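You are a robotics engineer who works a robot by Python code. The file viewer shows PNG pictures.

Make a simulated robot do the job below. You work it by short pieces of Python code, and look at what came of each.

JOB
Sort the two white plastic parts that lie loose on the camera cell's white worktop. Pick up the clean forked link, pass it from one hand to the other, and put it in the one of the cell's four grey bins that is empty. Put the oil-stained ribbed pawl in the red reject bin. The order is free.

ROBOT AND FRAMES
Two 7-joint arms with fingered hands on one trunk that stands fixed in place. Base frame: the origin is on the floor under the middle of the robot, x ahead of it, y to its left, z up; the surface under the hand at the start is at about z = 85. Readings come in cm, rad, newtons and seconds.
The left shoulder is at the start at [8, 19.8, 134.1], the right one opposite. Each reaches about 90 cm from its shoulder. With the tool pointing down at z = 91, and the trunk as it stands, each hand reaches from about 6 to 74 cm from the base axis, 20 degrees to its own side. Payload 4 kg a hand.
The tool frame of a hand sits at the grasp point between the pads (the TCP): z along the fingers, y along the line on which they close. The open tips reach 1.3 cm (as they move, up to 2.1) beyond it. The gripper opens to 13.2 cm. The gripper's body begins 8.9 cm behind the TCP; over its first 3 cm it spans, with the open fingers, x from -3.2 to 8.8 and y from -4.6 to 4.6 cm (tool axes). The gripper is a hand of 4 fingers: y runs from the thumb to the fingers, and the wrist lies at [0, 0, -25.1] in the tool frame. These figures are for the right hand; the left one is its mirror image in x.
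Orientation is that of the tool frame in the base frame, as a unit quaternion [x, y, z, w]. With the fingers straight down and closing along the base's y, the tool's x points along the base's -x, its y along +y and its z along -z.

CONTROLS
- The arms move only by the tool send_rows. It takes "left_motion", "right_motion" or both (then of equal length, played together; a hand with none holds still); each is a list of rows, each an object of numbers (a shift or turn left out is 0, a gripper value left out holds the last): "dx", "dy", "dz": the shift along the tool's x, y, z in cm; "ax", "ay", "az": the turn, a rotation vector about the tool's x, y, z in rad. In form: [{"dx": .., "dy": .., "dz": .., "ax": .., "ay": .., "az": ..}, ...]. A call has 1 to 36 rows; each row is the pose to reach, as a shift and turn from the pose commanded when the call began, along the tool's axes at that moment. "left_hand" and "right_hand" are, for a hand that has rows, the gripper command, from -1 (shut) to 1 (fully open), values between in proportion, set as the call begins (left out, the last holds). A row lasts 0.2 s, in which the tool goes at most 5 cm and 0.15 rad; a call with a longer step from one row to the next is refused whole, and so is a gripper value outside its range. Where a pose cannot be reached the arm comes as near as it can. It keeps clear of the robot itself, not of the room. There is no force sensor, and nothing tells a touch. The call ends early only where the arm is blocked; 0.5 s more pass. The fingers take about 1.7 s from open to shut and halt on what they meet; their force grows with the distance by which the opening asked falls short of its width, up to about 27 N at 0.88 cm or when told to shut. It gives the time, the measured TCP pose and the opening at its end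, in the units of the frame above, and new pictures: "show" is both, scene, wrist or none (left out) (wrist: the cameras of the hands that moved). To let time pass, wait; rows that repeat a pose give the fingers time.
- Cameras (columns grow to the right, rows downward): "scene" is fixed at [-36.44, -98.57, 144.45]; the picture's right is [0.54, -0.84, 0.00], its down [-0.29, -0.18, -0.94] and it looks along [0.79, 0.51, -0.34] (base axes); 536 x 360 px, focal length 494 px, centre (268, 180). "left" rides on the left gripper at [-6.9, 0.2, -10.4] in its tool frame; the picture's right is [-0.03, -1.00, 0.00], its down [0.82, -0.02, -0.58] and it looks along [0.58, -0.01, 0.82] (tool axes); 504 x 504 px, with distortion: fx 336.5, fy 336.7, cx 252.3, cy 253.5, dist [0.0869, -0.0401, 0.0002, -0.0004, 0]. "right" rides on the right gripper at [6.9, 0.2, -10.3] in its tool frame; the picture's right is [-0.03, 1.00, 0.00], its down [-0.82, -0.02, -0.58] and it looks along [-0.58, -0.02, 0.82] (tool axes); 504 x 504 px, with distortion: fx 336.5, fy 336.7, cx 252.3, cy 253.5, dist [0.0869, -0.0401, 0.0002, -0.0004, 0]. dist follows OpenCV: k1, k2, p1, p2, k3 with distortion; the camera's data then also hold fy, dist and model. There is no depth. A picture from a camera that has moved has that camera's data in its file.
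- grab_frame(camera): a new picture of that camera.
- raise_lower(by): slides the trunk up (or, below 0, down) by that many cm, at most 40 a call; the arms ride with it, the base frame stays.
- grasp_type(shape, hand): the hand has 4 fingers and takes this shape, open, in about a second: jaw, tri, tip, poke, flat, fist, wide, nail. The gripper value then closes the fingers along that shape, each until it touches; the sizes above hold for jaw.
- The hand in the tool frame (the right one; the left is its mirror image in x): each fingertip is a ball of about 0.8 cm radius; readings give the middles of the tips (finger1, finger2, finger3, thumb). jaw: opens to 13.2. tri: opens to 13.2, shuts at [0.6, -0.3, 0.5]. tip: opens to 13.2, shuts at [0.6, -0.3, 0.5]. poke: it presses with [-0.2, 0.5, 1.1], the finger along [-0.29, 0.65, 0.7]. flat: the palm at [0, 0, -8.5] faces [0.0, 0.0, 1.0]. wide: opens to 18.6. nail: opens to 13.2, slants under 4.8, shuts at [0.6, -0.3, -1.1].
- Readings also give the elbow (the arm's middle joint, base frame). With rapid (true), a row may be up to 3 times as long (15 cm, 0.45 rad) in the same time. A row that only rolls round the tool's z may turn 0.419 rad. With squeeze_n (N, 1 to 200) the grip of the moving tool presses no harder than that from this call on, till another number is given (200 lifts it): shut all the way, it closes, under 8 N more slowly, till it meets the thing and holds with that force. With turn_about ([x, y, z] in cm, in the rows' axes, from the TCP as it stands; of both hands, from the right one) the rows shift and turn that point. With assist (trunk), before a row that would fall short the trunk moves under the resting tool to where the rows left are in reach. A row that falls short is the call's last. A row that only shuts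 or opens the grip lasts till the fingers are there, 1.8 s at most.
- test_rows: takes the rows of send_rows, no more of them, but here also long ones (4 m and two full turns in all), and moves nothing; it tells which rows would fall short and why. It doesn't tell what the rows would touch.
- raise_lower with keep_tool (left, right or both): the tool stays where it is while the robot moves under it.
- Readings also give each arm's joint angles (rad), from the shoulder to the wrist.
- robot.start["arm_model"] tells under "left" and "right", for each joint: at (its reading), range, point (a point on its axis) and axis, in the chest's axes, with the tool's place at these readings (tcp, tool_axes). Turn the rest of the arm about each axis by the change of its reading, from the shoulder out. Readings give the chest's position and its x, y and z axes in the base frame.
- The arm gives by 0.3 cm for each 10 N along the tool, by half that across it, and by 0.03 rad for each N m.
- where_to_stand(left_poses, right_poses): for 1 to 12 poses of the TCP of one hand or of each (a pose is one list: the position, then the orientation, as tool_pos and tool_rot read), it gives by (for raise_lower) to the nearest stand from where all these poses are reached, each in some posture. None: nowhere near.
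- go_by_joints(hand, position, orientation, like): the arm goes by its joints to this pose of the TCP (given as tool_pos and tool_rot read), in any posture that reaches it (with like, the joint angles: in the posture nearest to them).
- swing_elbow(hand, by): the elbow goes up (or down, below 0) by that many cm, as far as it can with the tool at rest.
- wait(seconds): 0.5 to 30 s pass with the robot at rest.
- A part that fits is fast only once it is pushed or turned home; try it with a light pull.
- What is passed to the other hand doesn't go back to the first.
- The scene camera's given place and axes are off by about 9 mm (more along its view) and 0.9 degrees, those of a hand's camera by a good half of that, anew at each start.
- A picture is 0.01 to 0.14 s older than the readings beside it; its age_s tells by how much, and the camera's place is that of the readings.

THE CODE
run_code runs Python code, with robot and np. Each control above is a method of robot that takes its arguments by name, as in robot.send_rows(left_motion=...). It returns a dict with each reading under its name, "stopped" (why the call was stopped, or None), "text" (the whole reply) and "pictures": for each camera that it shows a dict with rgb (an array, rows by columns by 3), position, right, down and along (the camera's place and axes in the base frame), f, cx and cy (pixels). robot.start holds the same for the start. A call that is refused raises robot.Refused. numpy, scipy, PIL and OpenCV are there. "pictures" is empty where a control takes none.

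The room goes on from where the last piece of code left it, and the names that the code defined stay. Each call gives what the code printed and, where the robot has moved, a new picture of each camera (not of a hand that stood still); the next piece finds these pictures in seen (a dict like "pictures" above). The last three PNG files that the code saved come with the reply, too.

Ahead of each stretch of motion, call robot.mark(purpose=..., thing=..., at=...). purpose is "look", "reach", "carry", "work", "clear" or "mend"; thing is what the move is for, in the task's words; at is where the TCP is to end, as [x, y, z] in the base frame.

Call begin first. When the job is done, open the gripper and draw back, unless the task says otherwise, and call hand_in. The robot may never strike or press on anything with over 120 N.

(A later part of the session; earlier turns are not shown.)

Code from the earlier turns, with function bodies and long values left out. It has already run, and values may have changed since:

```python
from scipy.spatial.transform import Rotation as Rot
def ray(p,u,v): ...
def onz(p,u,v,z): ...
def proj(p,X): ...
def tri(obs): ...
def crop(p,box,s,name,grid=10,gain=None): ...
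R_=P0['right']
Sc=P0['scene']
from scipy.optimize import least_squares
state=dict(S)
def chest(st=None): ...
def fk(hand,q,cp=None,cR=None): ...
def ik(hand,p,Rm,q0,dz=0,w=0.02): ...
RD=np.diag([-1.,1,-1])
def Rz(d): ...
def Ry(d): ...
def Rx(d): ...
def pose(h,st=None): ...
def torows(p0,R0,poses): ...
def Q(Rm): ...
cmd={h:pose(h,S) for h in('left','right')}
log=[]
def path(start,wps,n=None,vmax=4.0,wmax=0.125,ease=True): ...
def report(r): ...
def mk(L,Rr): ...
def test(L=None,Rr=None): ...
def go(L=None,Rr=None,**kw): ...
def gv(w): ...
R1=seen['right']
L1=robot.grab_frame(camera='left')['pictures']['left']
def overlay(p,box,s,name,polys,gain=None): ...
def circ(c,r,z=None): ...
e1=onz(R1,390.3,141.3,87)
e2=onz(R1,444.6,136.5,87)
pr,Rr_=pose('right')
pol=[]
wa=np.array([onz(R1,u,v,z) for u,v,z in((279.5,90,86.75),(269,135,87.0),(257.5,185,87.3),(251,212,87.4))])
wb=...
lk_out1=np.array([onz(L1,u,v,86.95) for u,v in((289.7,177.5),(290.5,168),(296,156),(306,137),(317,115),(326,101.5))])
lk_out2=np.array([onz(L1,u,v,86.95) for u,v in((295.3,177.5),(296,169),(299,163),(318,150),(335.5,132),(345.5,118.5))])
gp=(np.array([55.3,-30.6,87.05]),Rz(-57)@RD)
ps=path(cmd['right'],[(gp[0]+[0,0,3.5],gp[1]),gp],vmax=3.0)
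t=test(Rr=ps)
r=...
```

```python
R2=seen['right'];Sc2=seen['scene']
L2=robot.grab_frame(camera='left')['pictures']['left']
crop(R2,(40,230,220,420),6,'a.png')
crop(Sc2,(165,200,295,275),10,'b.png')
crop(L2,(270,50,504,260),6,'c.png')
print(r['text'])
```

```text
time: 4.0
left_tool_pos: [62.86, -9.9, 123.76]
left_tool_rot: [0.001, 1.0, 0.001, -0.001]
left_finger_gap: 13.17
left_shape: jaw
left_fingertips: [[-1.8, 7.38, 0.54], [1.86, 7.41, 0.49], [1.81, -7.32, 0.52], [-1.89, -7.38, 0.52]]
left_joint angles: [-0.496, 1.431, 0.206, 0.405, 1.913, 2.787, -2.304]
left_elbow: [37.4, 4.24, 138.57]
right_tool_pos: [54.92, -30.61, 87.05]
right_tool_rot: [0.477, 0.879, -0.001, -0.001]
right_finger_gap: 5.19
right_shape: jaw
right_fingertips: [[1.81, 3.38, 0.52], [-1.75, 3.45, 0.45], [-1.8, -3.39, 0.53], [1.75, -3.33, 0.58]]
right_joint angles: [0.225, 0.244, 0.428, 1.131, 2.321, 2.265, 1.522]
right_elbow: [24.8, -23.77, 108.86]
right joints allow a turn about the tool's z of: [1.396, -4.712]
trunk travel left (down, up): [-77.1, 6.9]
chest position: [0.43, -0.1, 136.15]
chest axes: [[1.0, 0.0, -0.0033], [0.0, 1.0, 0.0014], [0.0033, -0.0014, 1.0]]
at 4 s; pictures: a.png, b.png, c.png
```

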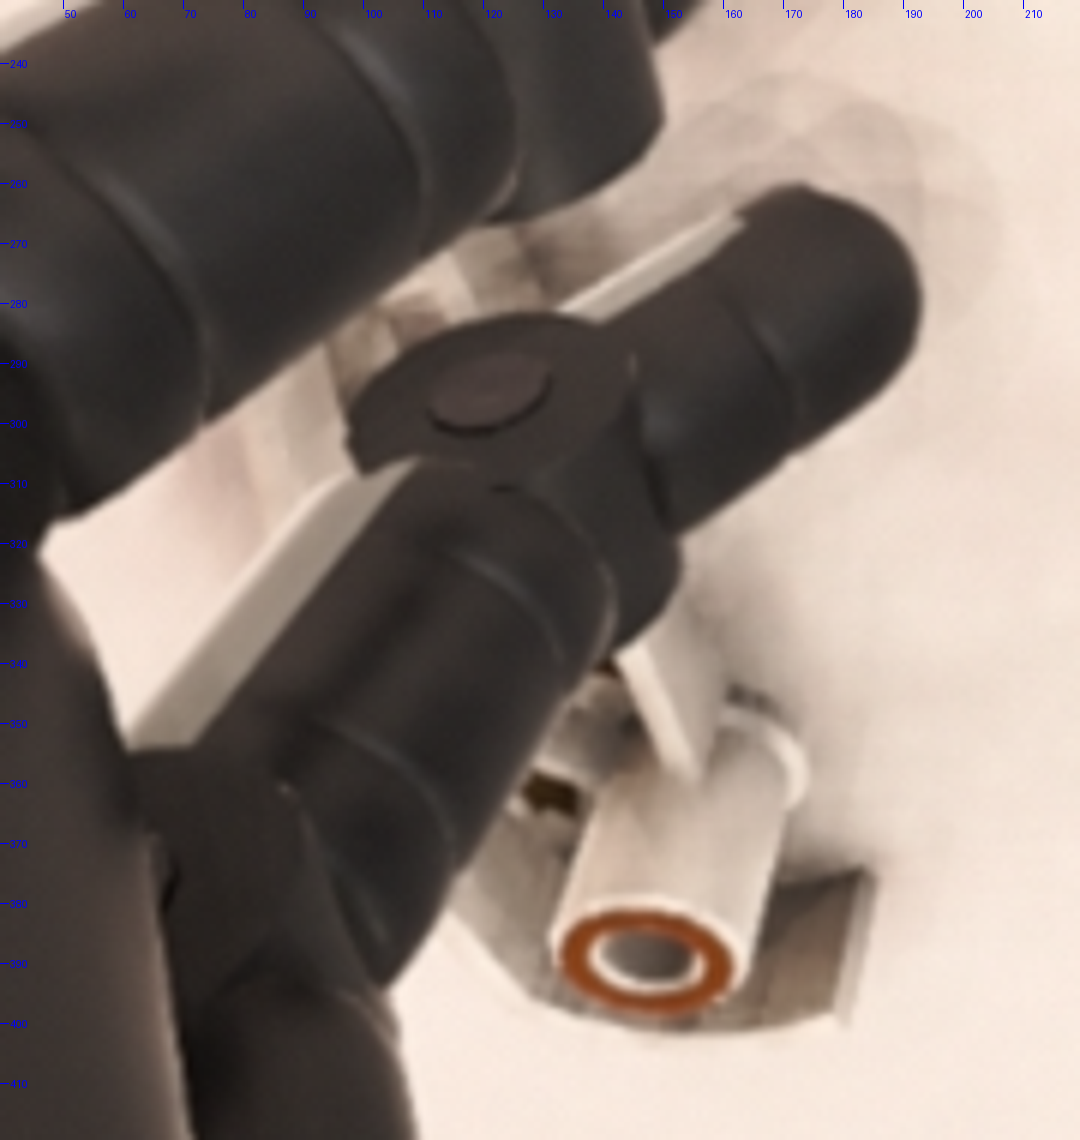

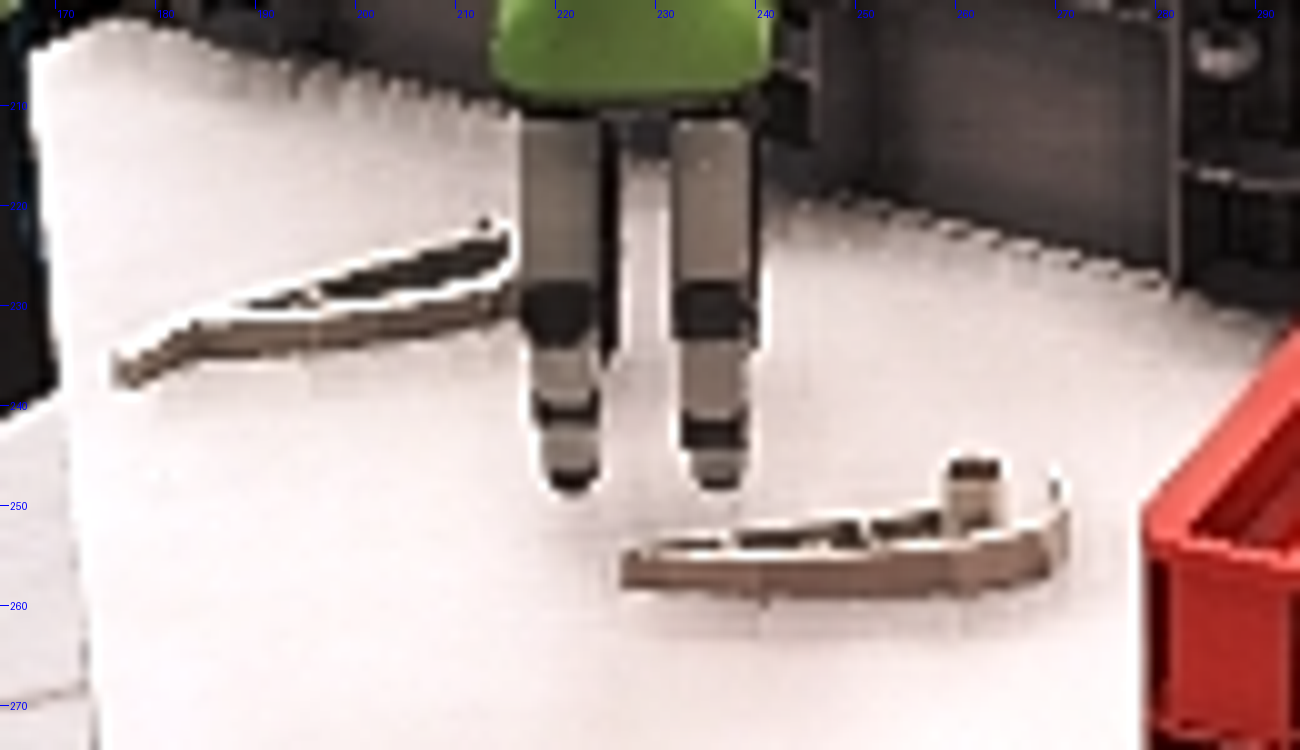

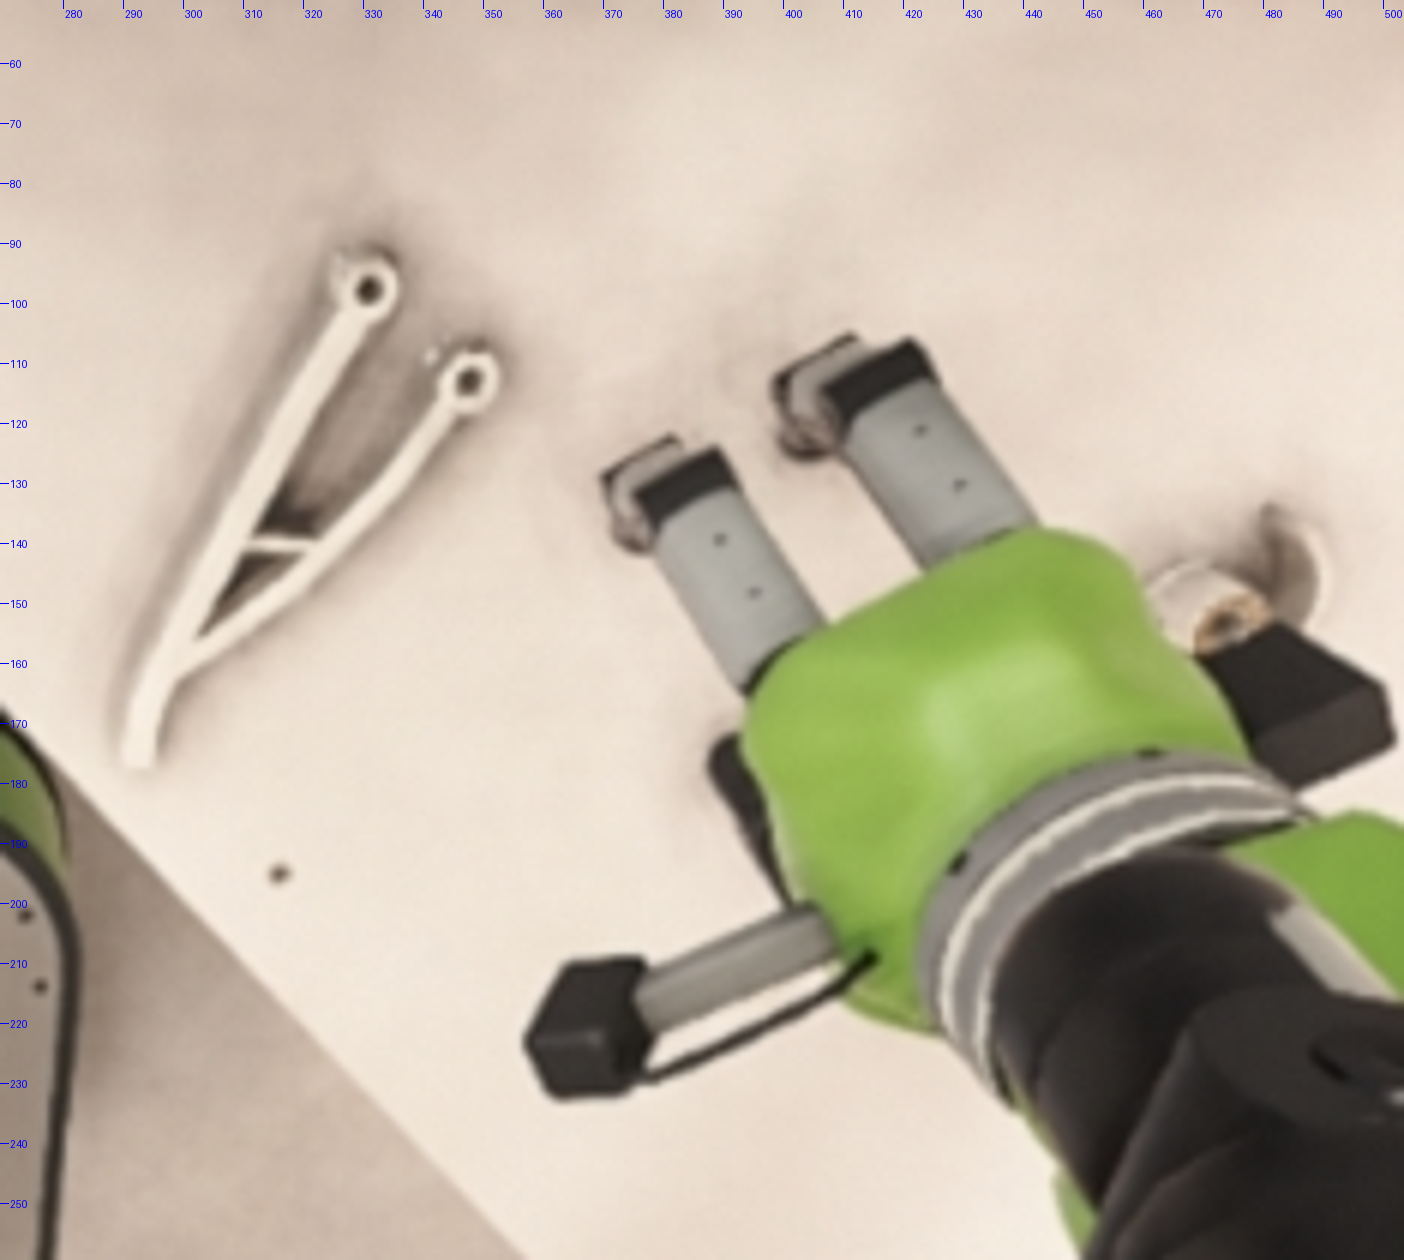

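```python
print('boss',tri([(L2,474,153),(R2,147,389.5)]), onz(R2,147,389.5,88.22),onz(L2,474,153,88.22))
print('end',onz(R2,180.5,399,87.6),onz(L2,485.5,138,87.6))
for a,b,z in(((245.3,234.3),(261.8,246.2),88.2),((211.8,243),(226.8,256.5),86.2),((253,236),(270,248),87.6)):
    A,B=onz(Sc,*a,z),onz(Sc2,*b,z);print(A,B,B-A)
boss0=np.array([58.04,-32.72,88.22]);boss1=onz(R2,147,389.5,88.22)
end0=np.array([60,-33.84,87.6])
def mv(X,d): return (np.atleast_2d(X)-boss0)@Rz(d).T+boss1
pol=[]
for d,c in((0,'red'),(8,'green'),(-8,'blue')):
    pol+= [(mv(wa,d),c),(mv(wb,d),c),(mv(onz(R1,247.5,252,87.6),d),c)]
overlay(R2,(40,180,220,420),5,'a.png',pol)
```

```text
boss (array([ 54.73, -39.92,  87.87]), [0.0, 0.0]) [ 54.6  -39.35  88.22] [ 54.84 -39.69  88.22]
end [ 56.57 -40.24  87.6 ] [ 56.63 -40.75  87.6 ]
[ 57.06 -32.1   88.2 ] [ 53.85 -39.25  88.2 ] [-3.21 -7.16  0.  ]
[ 51.65 -25.38  86.2 ] [ 48.01 -32.92  86.2 ] [-3.64 -7.54  0.  ]
[ 58.31 -33.63  87.6 ] [ 55.1  -40.83  87.6 ] [-3.21 -7.21  0.  ]
at 4 s; pictures: a.png
```

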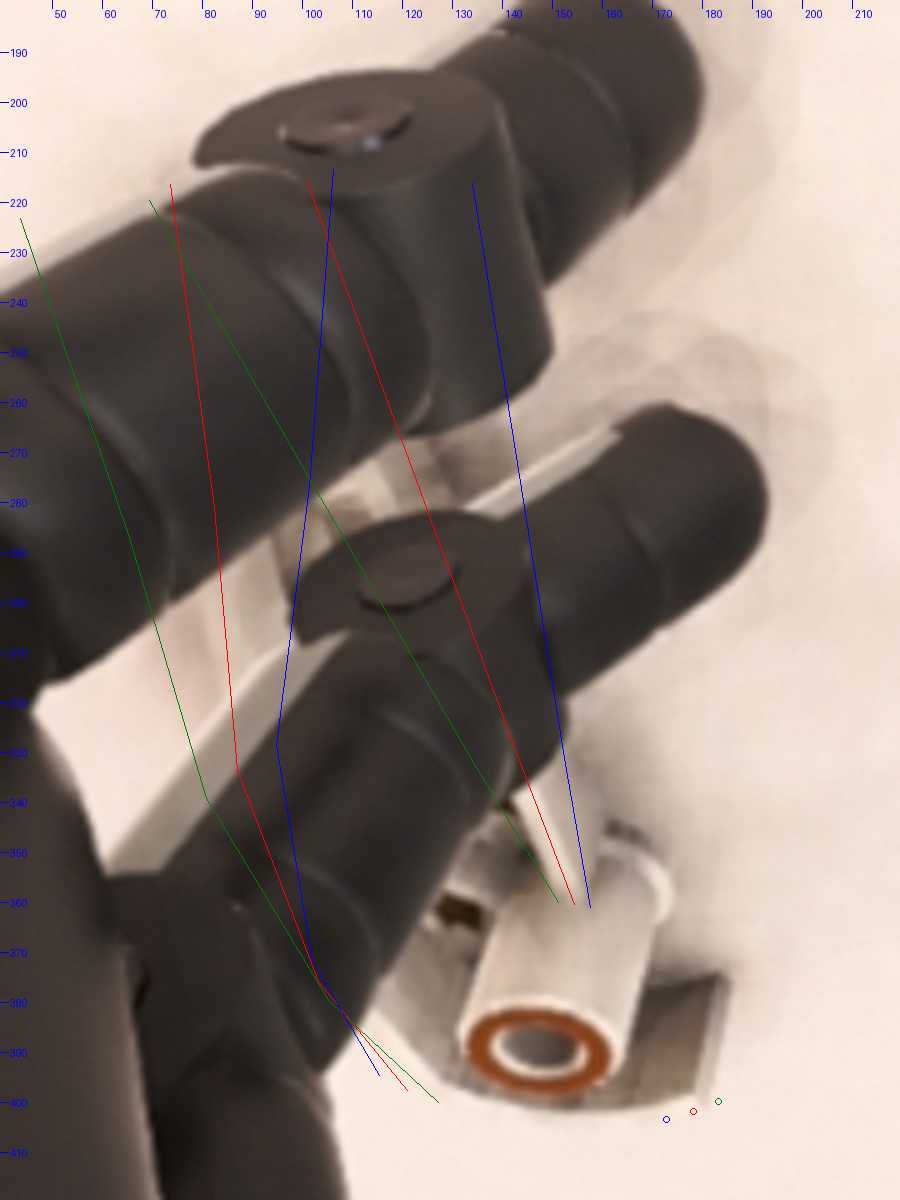

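```python
g2=mv([55.3,-30.6,88.22],2)[0];g2[1]-=0.2;g2[2]=87.0;print(g2)
Rg=Rz(-55)@RD
c0=cmd['right'][0]
ps=path(cmd['right'],[(c0+[0,0,4.2],cmd['right'][1]),((c0+g2)/2+[0,0,5.5],Rz(-56)@RD),(g2+[0,0,4.8],Rg)],vmax=3.0);print(len(ps),[p for p,_ in ps])
t=test(Rr=ps)
if t.startswith('every'):
    robot.mark(purpose='mend',thing='oil-stained ribbed pawl',at=list(ps[-1][0]))
    r=go(Rr=ps)
```

```text
[ 51.79 -37.53  87.  ]
6 [array([ 55.3 , -30.6 ,  88.49]), array([ 55.3 , -30.6 ,  90.72]), array([ 54.71, -31.76,  92.09]), array([ 53.28, -34.59,  92.51]), array([ 52.29, -36.54,  92.19]), array([ 51.79, -37.53,  91.8 ])]
every row is in reach
right fingertips at the last pose, as now bent (base frame): [[53.2, -34.1, 91.4], [55.3, -37.1, 91.4], [49.7, -40.9, 91.4], [47.6, -38.0, 91.4]]
left pos [ 62.88  -9.88 123.76] err [-0.19 -0.09  0.03] roterr [ 0. -0. -0.] gap 13.17 q [-0.494, 1.431, 0.206, 0.405, 1.913, 2.787, -2.304] elbow [37.4, 4.24, 138.57]
   tips [[-1.8, 7.38, 0.54], [1.86, 7.41, 0.49], [1.81, -7.32, 0.52], [-1.89, -7.38, 0.52]]
right pos [ 51.48 -37.61  91.79] err [-0.31 -0.08 -0.01] roterr [-0. -0.  0.] gap 5.19 q [0.389, 0.143, 0.625, 1.157, 2.173, 2.482, 1.169] elbow [23.67, -26.25, 109.81]
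   tips [[1.81, 3.38, 0.52], [-1.75, 3.45, 0.45], [-1.8, -3.39, 0.53], [1.75, -3.33, 0.58]]
t 5.6 stopped None chest [0.41, -0.13, 136.15]
at 6 s; pictures: scene, right
```

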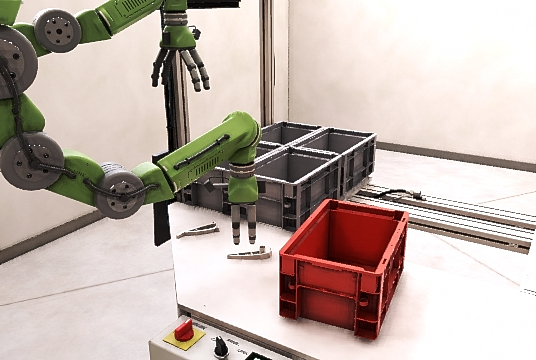

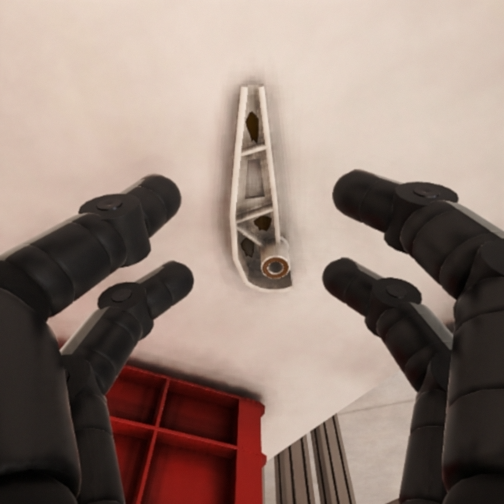

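```python
R3=seen['right'];pr,Rr_=pose('right')
def tool(X,h='right'):
    p,Rm=pose(h);return (np.atleast_2d(X)-p)@Rm
print(tri([(R2,147,389.5),(R3,275.5,266.5)]))
for n,(u,v,z) in dict(tipl=(241,87,86.6),tipr=(265,87,86.6),ribl=(236,153,86.9),ribr=(271,149,86.9),l=(230,222,87.2),r=(279,212,87.2),boss=(275.5,266.5,88.1)).items():
    print(n,tool(onz(R3,u,v,z)))
g2b=g2+np.array([0.25,-0.15,0])
ps=path(cmd['right'],[(g2b,Rg)],vmax=2.0);print(len(ps))
robot.mark(purpose='reach',thing='oil-stained ribbed pawl',at=list(g2b))
r=go(Rr=ps)
```

```text
(array([ 54.86, -40.31,  87.64]), [0.05, 0.05])
tipl [[ 4.4  -0.29  5.18]]
tipr [[4.38 0.7  5.18]]
ribl [[ 1.8  -0.63  4.89]]
ribr [[1.94 0.96 4.89]]
l [[-1.62 -1.1   4.59]]
r [[-1.11  1.38  4.59]]
boss [[-3.84  1.19  3.7 ]]
4
left pos [ 62.86  -9.9  123.76] err [-0.21 -0.11  0.03] roterr [ 0. -0. -0.] gap 13.17 q [-0.494, 1.431, 0.206, 0.405, 1.913, 2.787, -2.304] elbow [37.4, 4.24, 138.57]
   tips [[-1.8, 7.38, 0.54], [1.86, 7.41, 0.49], [1.81, -7.32, 0.52], [-1.89, -7.38, 0.52]]
right pos [ 51.66 -37.61  87.14] err [-0.38  0.07  0.14] roterr [-0.  0.  0.] gap 5.19 q [0.389, 0.19, 0.466, 1.157, 2.316, 2.276, 1.314] elbow [23.08, -25.97, 108.69]
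   tips [[1.81, 3.38, 0.52], [-1.75, 3.45, 0.45], [-1.8, -3.39, 0.53], [1.75, -3.33, 0.58]]
t 6.8 stopped None chest [0.41, -0.13, 136.15]
at 7 s; pictures: scene, right
```

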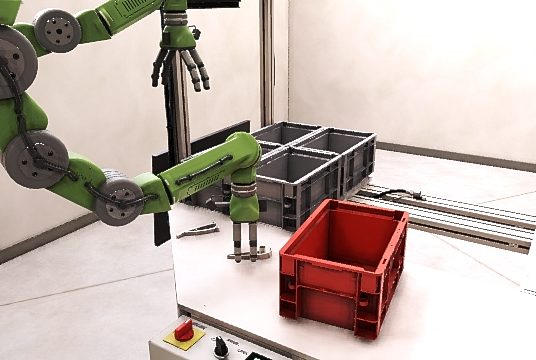

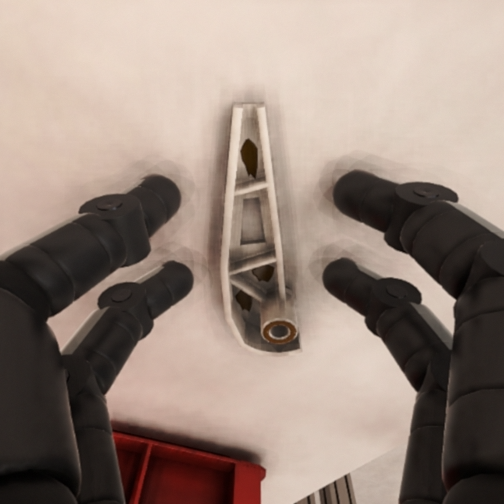

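```python
R4=seen['right']
crop(R3,(210,75,310,305),5,'a.png');crop(R4,(200,90,320,365),5,'b.png')
print(tri([(R4,279.5,331.5),(R3,275.5,266.5)]), tri([(R4,279.5,331.5),(R3,275.5,266.5),(R2,147,389.5)]))
```

```text
(array([ 55.04, -40.53,  87.33]), [0.03, 0.03]) (array([ 54.86, -40.34,  87.61]), [0.03, 0.06, 0.03])
at 7 s; pictures: a.png, b.png
```

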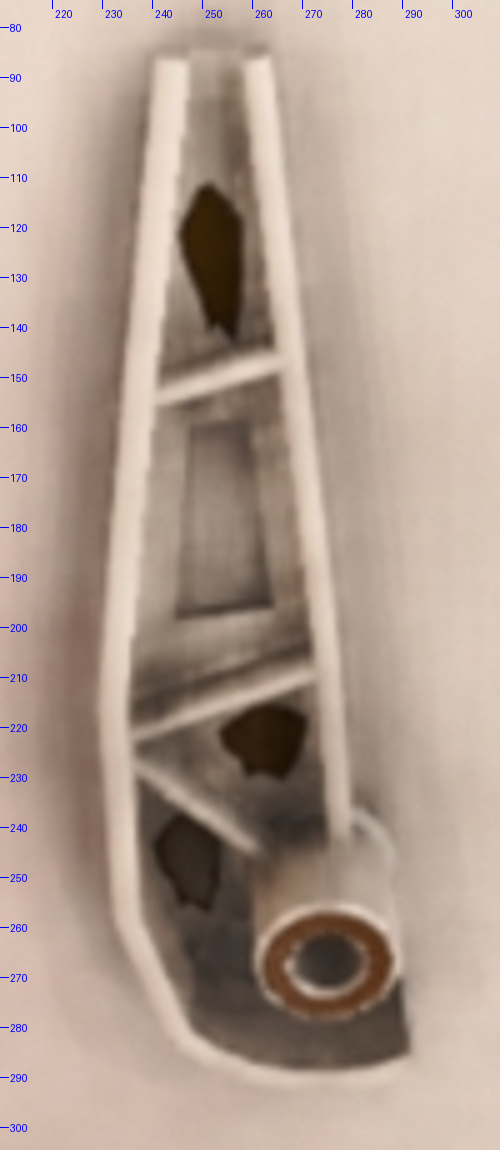

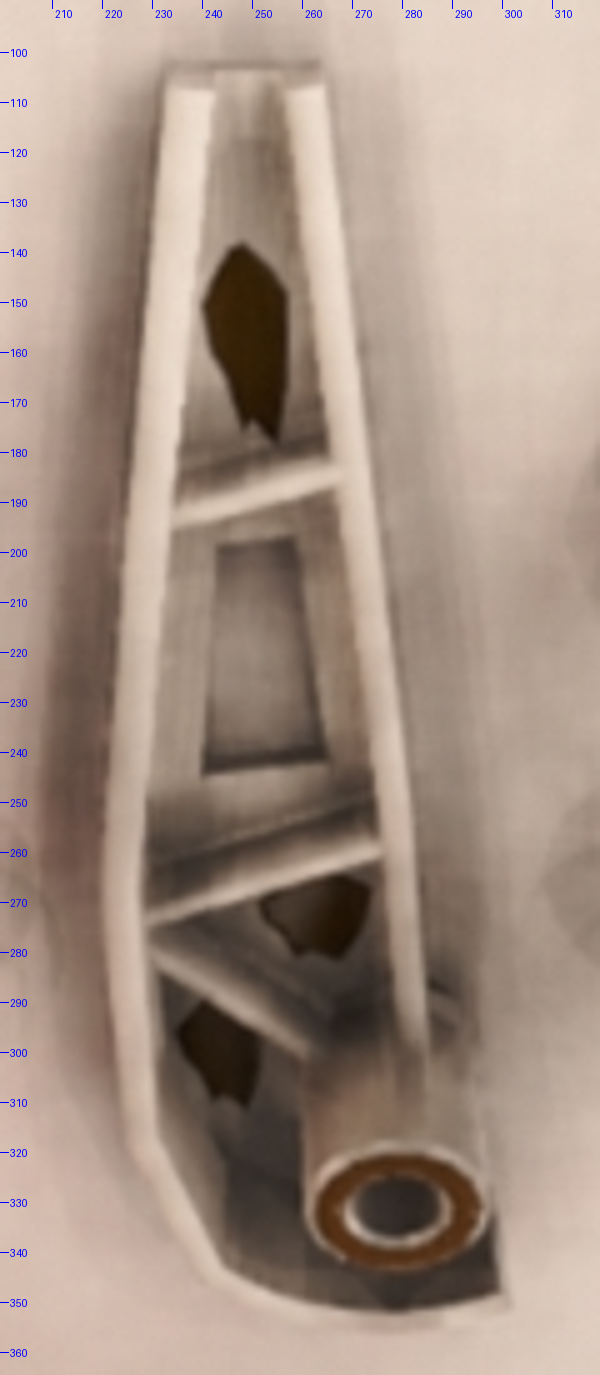

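```python
def adj(p,dm,dp=np.zeros(3)):
    "picture with its mount corrected: dm = shift (3) and turn (3) in the camera's axes"
    A=np.array([p['right'],p['down'],p['along']]).T
    B=A@Rot.from_rotvec(dm[3:6]).as_matrix()
    q=dict(p);q['position']=np.array(p['position'])+A@dm[:3]+dp;q['right'],q['down'],q['along']=B.T
    return q
views=dict(R0=(R_,'r',0),R1=(R1,'r',0),L1=(L1,'l',0),R2=(R2,'r',1),R3=(R3,'r',1),R4=(R4,'r',1),L2=(L2,'l',1))
pawl=dict(boss=dict(R1=(241.3,230),L1=(428.4,127),R2=(147,389.5),L2=(474,153),R3=(275.3,266.6),R4=(279.3,331.3)),
 ta=dict(R1=(277.7,89),L1=(362.5,160.5),R3=(261,85.7),R4=(260.3,107)),
 tb=dict(R1=(265.5,84.5),L1=(363.5,165.3),R3=(243.8,86.2),R4=(237.3,107.3)),
 r1a=dict(R1=(265,135),R3=(266,146.3),R4=(267.5,184.5)),r1b=dict(R1=(245,133.5),R3=(240.5,153.7),R4=(233.5,193.5)),
 r2a=dict(R1=(254,184.8),R3=(272.3,208.3),R4=(276,259)),r2b=dict(R1=(223,184.6),R3=(236,221.8),R4=(228.5,273)),
 end=dict(R1=(247.5,251.7),L1=(441,109.5),R3=(291.3,285.7),R4=(301,350),R2=(180.5,399)))
fixed=dict(e2=dict(R0=(248.3,9),R1=(444.6,136.5),L1=(331,97.7),L2=(331,97.7)),e1=dict(R1=(390.3,141.3),L1=(347.6,113),L2=(347.6,113)),
 corner=dict(R0=(492,65),L1=(158,45)))
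names=list(pawl)+list(fixed);vn=list(views)
X0=[]
for n in names:
    o=(pawl.get(n) or fixed[n]);k='R1' if 'R1' in o else 'R0';X0.append(onz(views[k][0],*o[k],87 if n!='corner' else 85))
p1,Rr1=pose('right',log[0]);tipsR1=[(p1+Rr1@np.array(t),uv) for t,uv in zip([[1.8,4.1,.5],[-1.8,4.1,.5],[-1.8,-4.1,.5],[1.8,-4.1,.5]],[None]*4)]
tipc=proj(R1,np.array([t for t,_ in tipsR1])).mean(0)+[4.7,4.3]
def res(x):
    dm=dict(r=x[:6],l=x[6:12]);dp=x[12:12+3*len(vn)].reshape(-1,3);m=x[12+3*len(vn):15+3*len(vn)];X=x[15+3*len(vn):].reshape(-1,3)
    out=[x[:3]/0.3,x[3:6]/0.006,x[6:9]/0.3,x[9:12]/0.006,dp.ravel()/0.12]
    V={k:adj(views[k][0],dm[views[k][1]],dp[i]) for i,k in enumerate(vn)}
    for n,P in zip(names,X):
        for k,uv in (pawl.get(n) or fixed[n]).items():
            Pp=Rz(m[2])@(P-boss0)+boss0+[m[0],m[1],0] if (n in pawl and views[k][2]) else P
            out.append((proj(V[k],Pp)[0]-uv)/(0.7 if n!='corner' else 2))
    out.append((proj(adj(R1,dm['r']),np.array([t for t,_ in tipsR1])).mean(0)-tipc)/2.5)
    return np.concatenate(out)
x0=np.r_[np.zeros(12+3*len(vn)),-3.3,-7.2,2,np.ravel(X0)]
s=least_squares(res,x0);x=s.x
C=np.linalg.inv(s.jac.T@s.jac);sd=np.sqrt(np.diag(C))
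print('cost',s.cost,len(s.fun));print('r',x[:3],np.round(x[3:6],4),'l',x[6:9],np.round(x[9:12],4));print(dict(zip(vn,x[12:12+3*len(vn)].reshape(-1,3))));print(x[12+3*len(vn):15+3*len(vn)])
for n,P,e in zip(names,x[15+3*len(vn):].reshape(-1,3),sd[15+3*len(vn):].reshape(-1,3)): print(n,P,e)
DM=dict(right=x[:6].copy(),left=x[6:12].copy())
```

```text
cost 7.220488183779802 115
r [-0.14 -0.14 -0.05] [ 0. -0.  0.] l [ 0.11 -0.06  0.04] [ 0.  0. -0.]
{'R0': array([ 0.04,  0.03, -0.  ]), 'R1': array([-0.1 , -0.02, -0.03]), 'L1': array([ 0.04,  0.01, -0.03]), 'R2': array([ 0.04, -0.01, -0.  ]), 'R3': array([-0.05,  0.04,  0.05]), 'R4': array([ 0.06, -0.02, -0.  ]), 'L2': array([-0.04, -0.03,  0.02])}
[-3.37 -7.26  3.45]
boss [ 58.02 -33.09  87.52] [0.16 0.17 0.28]
ta [ 52.93 -26.11  86.05] [0.15 0.15 0.37]
tb [ 52.31 -26.47  86.08] [0.14 0.15 0.37]
r1a [ 54.48 -28.19  85.98] [0.16 0.17 0.39]
r1b [ 53.58 -29.07  86.09] [0.15 0.17 0.37]
r2a [ 56.45 -30.72  86.19] [0.17 0.18 0.34]
r2b [ 55.13 -32.36  86.2 ] [0.16 0.19 0.33]
end [ 60.05 -34.27  86.81] [0.17 0.18 0.29]
e2 [ 61.18 -20.08  86.59] [0.16 0.13 0.33]
e1 [ 59.41 -22.59  86.57] [0.16 0.13 0.32]
corner [66.02  1.54 85.37] [0.24 0.42 0.91]
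at 7 s; pictures: none, as the robot has not moved
```

```python
g3=(cmd['right'][0]+[0,0,-0.5],Rg)
robot.mark(purpose='reach',thing='oil-stained ribbed pawl',at=list(g3[0]))
r=go(Rr=[g3]*3,right_hand=-1,squeeze_n=14)
```

```text
left pos [ 62.86  -9.89 123.76] err [-0.21 -0.1   0.03] roterr [ 0. -0. -0.] gap 13.17 q [-0.494, 1.431, 0.206, 0.405, 1.913, 2.787, -2.304] elbow [37.4, 4.24, 138.57]
   tips [[-1.8, 7.38, 0.54], [1.86, 7.41, 0.49], [1.81, -7.32, 0.52], [-1.89, -7.38, 0.52]]
right pos [ 51.62 -37.6   86.48] err [-0.42  0.08 -0.02] roterr [-0. -0.  0.] gap 2.49 q [0.389, 0.195, 0.452, 1.154, 2.33, 2.255, 1.328] elbow [23.17, -25.77, 108.09]
   tips [[1.77, 2.19, 0.57], [-1.84, 2.05, 0.46], [-1.84, -2.15, 0.47], [1.89, -2.0, 0.52]]
t 7.9 stopped None chest [0.41, -0.12, 136.15]
at 8 s; pictures: scene, right
```

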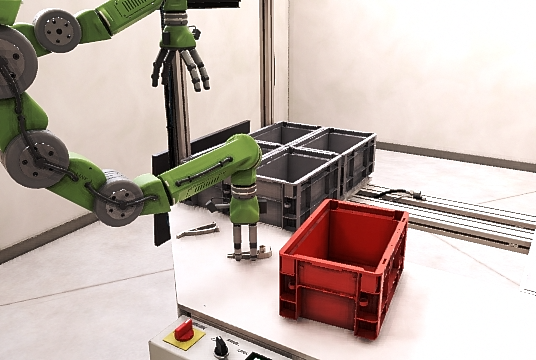

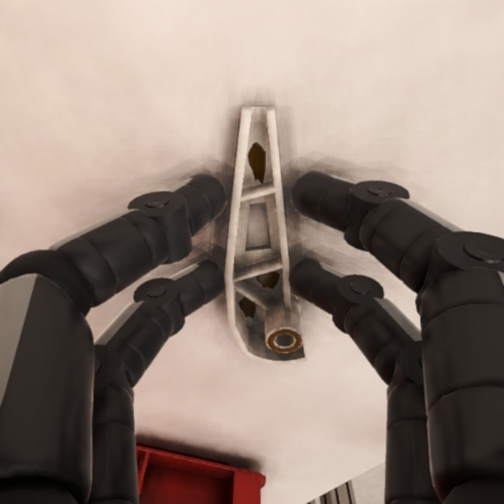

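```python
def follow(hand,q,ps,dz=0):
    qs=[];emax=0
    for p,Rm in ps:
        q,e1,e2=ik(hand,p,Rm,q,dz);qs.append(q);emax=max(emax,e1,20*e2)
    return np.array(qs),emax
ql=np.array(state['left_joint angles']);qr=np.array(state['right_joint angles'])
gl=np.array([54.05,-17.5,86.5])
for yaw,mid in((-30,-15),(150,75)):
    ps=path(cmd['left'],[(np.array([57,-14,110.]),Rz(mid)@RD),(gl+[0,0,10],Rz(yaw)@RD),(gl,Rz(yaw)@RD)])
    qs,e=follow('left',ql,ps);print(yaw,len(ps),e,qs[-1],qs.min(0),qs.max(0))
    Rw=[(np.array([51.8,-37.6,105.]),Rg),(np.array([48,-62,106.]),Rz(0)@RD),(np.array([48,-63.5,95.]),Rz(9)@RD),(np.array([48,-63.5,88.]),Rz(9)@RD)]
    test(L=[cmd['left'],(np.array([57,-14,110.]),Rz(mid)@RD),(gl+[0,0,10],Rz(yaw)@RD),(gl,Rz(yaw)@RD)],Rr=Rw)
ps=path(cmd['right'],Rw);qs,e=follow('right',qr,ps);print(e,qs[-1]);print(fk('right',qs[-1])[2])
qr_red=qs[-1]
# scene camera refined on points known from the hand cameras
obs=[((58.02,-33.09,87.55),(245.3,234.0)),((54.65,-40.35,87.55),(261.8,246.0)),((59.41,-22.59,86.55),(215.8,226.8)),((61.18,-20.08,86.55),(213,221.7)),((66.02,1.54,85.2),(167.5,204.5))]
for X,uv in obs: print(proj(Sc,X),uv)
```

```text
-30 11 2.553986077698723e-05 [-0.68  1.02 -0.13  0.52  2.62  1.7  -1.93] [-0.68  0.85 -0.13  0.45  1.9   1.7  -2.4 ] [-0.5   1.39  0.44  0.81  2.62  2.8  -1.93]
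every row is in reach
left fingertips at the last pose, as now bent (base frame): [[59.0, -11.9, 86.1], [55.9, -10.1, 86.1], [48.5, -22.9, 86.1], [51.7, -24.7, 86.1]]
right fingertips at the last pose, as now bent (base frame): [[45.6, -62.0, 87.6], [49.1, -61.2, 87.5], [49.8, -65.2, 87.5], [46.1, -65.4, 87.6]]
150 24 3.0232123342222454e-05 [-0.68  1.09 -0.26  0.6   2.62  1.71  1.2 ] [-0.68  0.99 -0.26  0.45  1.85  1.71 -2.21] [-0.5   1.47  0.38  1.03  2.62  2.86  1.2 ]
every row is in reach
left fingertips at the last pose, as now bent (base frame): [[48.5, -22.9, 86.1], [51.7, -24.7, 86.1], [59.0, -11.8, 86.1], [55.9, -10.1, 86.1]]
right fingertips at the last pose, as now bent (base frame): [[45.6, -62.0, 87.6], [49.1, -61.2, 87.5], [49.8, -65.2, 87.5], [46.1, -65.4, 87.6]]
1.492182047219859e-05 [0.83 0.9  0.18 0.35 2.61 1.72 0.06]
[[  7.87 -19.74 146.17]
 [  7.88 -19.73 136.16]
 [ 16.78 -29.43 125.74]
 [ 27.93 -41.6  120.95]
 [ 34.11 -48.35 116.02]
 [ 48.   -63.5  113.13]
 [ 48.   -63.51 106.13]]
[[250.63 236.06]] (245.3, 234.0)
[[267.35 248.37]] (261.8, 246.0)
[[221.61 228.16]] (215.8, 226.8)
[[218.3  223.72]] (213, 221.7)
[[172.41 206.1 ]] (167.5, 204.5)
at 8 s; pictures: scene
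```

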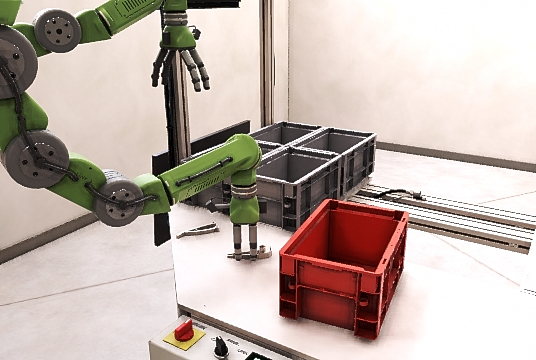

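```python
def fixS(p):
    q=dict(p);q['cx']=268-5.4;q['cy']=180-1.8;return q
for n,(u,v) in dict(a=(181,160),b=(295,184),r1=(278.5,253),r2=(382.5,275),r3=(409,212.5),r4=(325,198)).items():
    print(n,onz(fixS(Sc),u,v,100))
# link frame: columns a (tail->fork), w, n (top)
def arrangement(Rl,H,side,camfork,phi=40):
    a,w,n=Rl.T;f=np.radians(phi)
    zL=-n;xL=-a if camfork else a
    RL=np.array([xL,np.cross(zL,xL),zL]).T;pL=H+a*(3.9-7.5)
    zR=-a*np.cos(f)-side*n*np.sin(f);xR=-a*np.sin(f)+side*n*np.cos(f)
    RR=np.array([xR,np.cross(zR,xR),zR]).T;pR=H+a*2.0-1.8*xR-0.5*zR
    return (pL,RL),(pR,RR)
def ang(A,B): return np.linalg.norm(Rot.from_matrix(A.T@B).as_rotvec())
Rbin=Ry(-35)@Rz(180)@RD;Rred=Rz(9)@RD
print(Rbin)
rng=np.random.default_rng(0);cands=[]
Rls=Rot.random(6000,random_state=1).as_matrix()
for side,camfork in((1,False),(-1,True),(-1,False)):
    Rp=Rz(-30 if camfork else 150)@RD;c=[]
    for Rl in Rls:
        H=np.array([52,-10,112.]);(pL,RL),(pR,RR)=arrangement(Rl,H,side,camfork)
        wl=pL-25*RL[:,2];wr=pR-25*RR[:,2]
        if wl[1]-wr[1]<18 or max(wl[0],wr[0])>58 or min(wl[2],wr[2])<100: continue
        c.append((ang(RD,Rp)+ang(Rp,RL)+ang(Rred,RR)+ang(RR,Rbin),Rl))
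    c.sort(key=lambda t:t[0]);print(side,camfork,len(c))
    k=0
    for cost,Rl in c[:60:6]:
        (pL,RL),(pR,RR)=arrangement(Rl,H,side,camfork)
        q0=np.array([-0.68,1.02,-0.13,0.52,2.62,1.7,-1.93 if camfork else 1.2])
        qa,ea=follow('left',q0,path((gl,Rp),[(gl+[0,0,10],Rp),(pL,RL)],vmax=4.0,ease=False)[::-1][::3][::-1])
        qb,eb=follow('right',qr_red,path((np.array([48,-63.5,106.]),Rred),[(pR,RR)],ease=False)[::-1][::3][::-1])
        qc,ec=follow('right',qb[-1],path((pR,RR),[(np.array([80,-12,110.]),Rbin)],ease=False)[::-1][::3][::-1])
        print(round(cost,2),'zL',RL[:,2],'zR',RR[:,2],'xR',RR[:,0],'err',round(ea,1),round(eb,1),round(ec,1),'qL',qa[-1][4:],'qR',qb[-1][4:],'qB',qc[-1][4:])
```

```text
a [ 67.6   -3.82 100.  ]
b [ 67.99 -41.87 100.  ]
r1 [ 34.24 -57.05 100.  ]
r2 [ 37.1 -76.1 100. ]
r3 [ 65.8  -71.93 100.  ]
r4 [ 63.51 -52.5  100.  ]
[[ 0.82 -0.    0.57]
 [-0.   -1.    0.  ]
 [ 0.57 -0.   -0.82]]
1 False 339
6.67 zL [ 0.49 -0.17 -0.86] zR [-0.02  0.51 -0.86] xR [-0.65  0.65  0.4 ] err 0.0 0.0 12.6 qL [2.08 2.39 0.22] qR [2.45 2.86 1.29] qB [1.81 2.86 3.  ]
6.86 zL [ 0.69 -0.06 -0.72] zR [ 0.14  0.58 -0.8 ] xR [-0.78  0.57  0.27] err 0.0 0.0 12.6 qL [1.93 2.15 0.41] qR [2.72 2.69 1.33] qB [1.81 2.86 3.  ]
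6.93 zL [ 0.54 -0.38 -0.75] zR [ 0.23  0.39 -0.89] xR [-0.51  0.83  0.23] err 0.0 0.0 12.6 qL [2.48 2.11 0.15] qR [2.33 2.86 1.54] qB [1.81 2.86 3.  ]
6.97 zL [ 0.6  -0.14 -0.79] zR [ 0.24  0.63 -0.74] xR [-0.58  0.71  0.41] err 0.0 0.0 12.6 qL [2.08 2.22 0.04] qR [2.86 2.63 1.72] qB [1.81 2.86 3.  ]
7.01 zL [ 0.51 -0.39 -0.77] zR [ 0.29  0.42 -0.86] xR [-0.43  0.86  0.28] err 0.0 0.0 12.6 qL [2.51 2.13 0.01] qR [2.46 2.77 1.74] qB [1.81 2.86 3.  ]
7.04 zL [ 0.11 -0.07 -0.99] zR [ 0.03  0.72 -0.69] xR [-0.12  0.69  0.71] err 0.0 1.8 12.6 qL [ 2.07  2.62 -0.49] qR [2.86 2.73 2.  ] qB [1.81 2.86 3.  ]
7.1 zL [ 0.85  0.02 -0.53] zR [ 0.26  0.58 -0.77] xR [-0.89  0.46  0.05] err 0.0 0.0 12.6 qL [1.81 1.85 0.81] qR [2.86 2.53 1.25] qB [1.81 2.86 3.  ]
7.14 zL [ 0.46  0.09 -0.88] zR [ 0.21  0.82 -0.54] xR [-0.42  0.57  0.7 ] err 0.0 3.0 12.6 qL [ 1.82  2.42 -0.29] qR [2.86 2.86 1.83] qB [1.81 2.86 3.  ]
7.18 zL [ 0.66 -0.28 -0.7 ] zR [ 0.44  0.54 -0.72] xR [-0.5   0.81  0.3 ] err 0.0 0.0 12.6 qL [2.33 1.98 0.02] qR [2.86 2.52 1.94] qB [1.81 2.86 3.  ]
7.2 zL [ 0.36 -0.27 -0.89] zR [ 0.36  0.56 -0.74] xR [-0.17  0.83  0.54] err 0.0 0.0 12.6 qL [ 2.29  2.42 -0.52] qR [2.86 2.54 2.27] qB [1.81 2.86 3.  ]
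-1 True 279
5.79 zL [ 0.22 -0.97  0.06] zR [-0.18  0.57 -0.8 ] xR [ 0.14 -0.79 -0.6 ] err 9.4 1.8 0.0 qL [ 1.95 -1.42  0.69] qR [ 2.54  2.86 -1.27] qB [ 2.64  1.46 -1.85]
5.87 zL [-0.16 -0.99 -0.06] zR [-0.05  0.71 -0.71] xR [-0.25 -0.69 -0.68] err 15.7 0.4 0.0 qL [ 2.86  2.6  -3.  ] qR [ 2.8   2.79 -0.74] qB [ 2.64  1.47 -1.86]
5.91 zL [ 0.02 -0.99 -0.13] zR [ 0.09  0.73 -0.67] xR [ 0.1  -0.68 -0.73] err 14.6 0.0 0.0 qL [ 2.86  2.25 -3.  ] qR [ 2.86  2.82 -0.94] qB [ 2.6   1.56 -1.9 ]
5.94 zL [ 0.63 -0.78  0.01] zR [-0.21  0.65 -0.73] xR [ 0.64 -0.47 -0.6 ] err 6.1 2.1 0.0 qL [ 2.86  0.25 -1.74] qR [ 2.65  2.86 -1.89] qB [ 2.64  1.47 -1.86]
5.97 zL [ 0.41 -0.89  0.21] zR [ 0.1   0.58 -0.81] xR [ 0.62 -0.68 -0.4 ] err 7.4 0.0 0.0 qL [ 2.03 -1.08 -0.14] qR [ 2.62  2.8  -1.58] qB [ 2.61  1.54 -1.89]
6.0 zL [ 0.04 -0.88 -0.48] zR [-0.02  0.93 -0.36] xR [ 0.04 -0.36 -0.93] err 8.4 5.2 1.1 qL [ 2.86  2.33 -3.  ] qR [ 2.86  2.86 -1.31] qB [ 2.6   1.57 -1.91]
6.03 zL [-0.18 -0.98  0.01] zR [ 0.35  0.58 -0.74] xR [ 0.06 -0.8  -0.6 ] err 19.3 0.0 0.0 qL [ 2.86  2.13 -3.  ] qR [ 2.86  2.51 -0.61] qB [ 2.6   1.56 -1.9 ]
6.09 zL [ 0.51 -0.85 -0.15] zR [-0.04  0.83 -0.55] xR [ 0.63 -0.4  -0.66] err 8.5 1.6 0.2 qL [ 2.86  1.1  -2.53] qR [ 2.86  2.86 -1.8 ] qB [ 2.6   1.56 -1.9 ]
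6.13 zL [ 0.32 -0.91 -0.25] zR [ 0.12  0.88 -0.47] xR [ 0.52 -0.46 -0.72] err 10.1 4.4 0.0 qL [ 2.86  1.77 -3.  ] qR [ 2.86  2.86 -1.49] qB [ 2.55  1.69 -1.96]
6.17 zL [ 0.44 -0.85  0.29] zR [ 0.24  0.63 -0.74] xR [ 0.78 -0.58 -0.24] err 6.1 0.0 0.0 qL [ 2.16 -1.02 -0.58] qR [ 2.86  2.62 -1.62] qB [ 2.6   1.57 -1.91]
-1 False 279
7.89 zL [ 0.22 -0.97  0.06] zR [-0.18  0.57 -0.8 ] xR [ 0.14 -0.79 -0.6 ] err 9.4 1.8 0.0 qL [ 2.3  -1.34  3.  ] qR [ 2.54  2.86 -1.27] qB [ 2.64  1.46 -1.85]
7.97 zL [-0.16 -0.99 -0.06] zR [-0.05  0.71 -0.71] xR [-0.25 -0.69 -0.68] err 13.4 0.4 0.0 qL [ 2.86  2.86 -0.63] qR [ 2.8   2.79 -0.74] qB [ 2.64  1.47 -1.86]
8.0 zL [ 0.02 -0.99 -0.13] zR [ 0.09  0.73 -0.67] xR [ 0.1  -0.68 -0.73] err 12.8 0.0 0.0 qL [ 2.86  2.86 -0.8 ] qR [ 2.86  2.82 -0.94] qB [ 2.6   1.56 -1.9 ]
8.04 zL [ 0.63 -0.78  0.01] zR [-0.21  0.65 -0.73] xR [ 0.64 -0.47 -0.6 ] err 6.1 2.1 0.0 qL [2.86 0.25 1.4 ] qR [ 2.65  2.86 -1.89] qB [ 2.64  1.47 -1.86]
8.07 zL [ 0.41 -0.89  0.21] zR [ 0.1   0.58 -0.81] xR [ 0.62 -0.68 -0.4 ] err 7.4 0.0 0.0 qL [ 2.03 -1.08  3.  ] qR [ 2.62  2.8  -1.58] qB [ 2.61  1.54 -1.89]
8.1 zL [ 0.04 -0.88 -0.48] zR [-0.02  0.93 -0.36] xR [ 0.04 -0.36 -0.93] err 6.2 5.2 1.1 qL [ 2.86  2.68 -0.42] qR [ 2.86  2.86 -1.31] qB [ 2.6   1.57 -1.91]
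8.13 zL [-0.18 -0.98  0.01] zR [ 0.35  0.58 -0.74] xR [ 0.06 -0.8  -0.6 ] err 14.7 0.0 0.0 qL [ 2.86  2.86 -1.36] qR [ 2.86  2.51 -0.61] qB [ 2.6   1.56 -1.9 ]
8.18 zL [ 0.51 -0.85 -0.15] zR [-0.04  0.83 -0.55] xR [ 0.63 -0.4  -0.66] err 8.5 1.6 0.2 qL [2.86 1.1  0.62] qR [ 2.86  2.86 -1.8 ] qB [ 2.6   1.56 -1.9 ]
8.23 zL [ 0.32 -0.91 -0.25] zR [ 0.12  0.88 -0.47] xR [ 0.52 -0.46 -0.72] err 10.0 4.4 0.0 qL [ 2.86  2.02 -0.1 ] qR [ 2.86  2.86 -1.49] qB [ 2.55  1.69 -1.96]
8.26 zL [ 0.44 -0.85  0.29] zR [ 0.24  0.63 -0.74] xR [ 0.78 -0.58 -0.24] err 6.1 0.0 0.0 qL [ 2.16 -1.02  2.56] qR [ 2.86  2.62 -1.62] qB [ 2.6   1.57 -1.91]
at 8 s; pictures: none, as the robot has not moved
```

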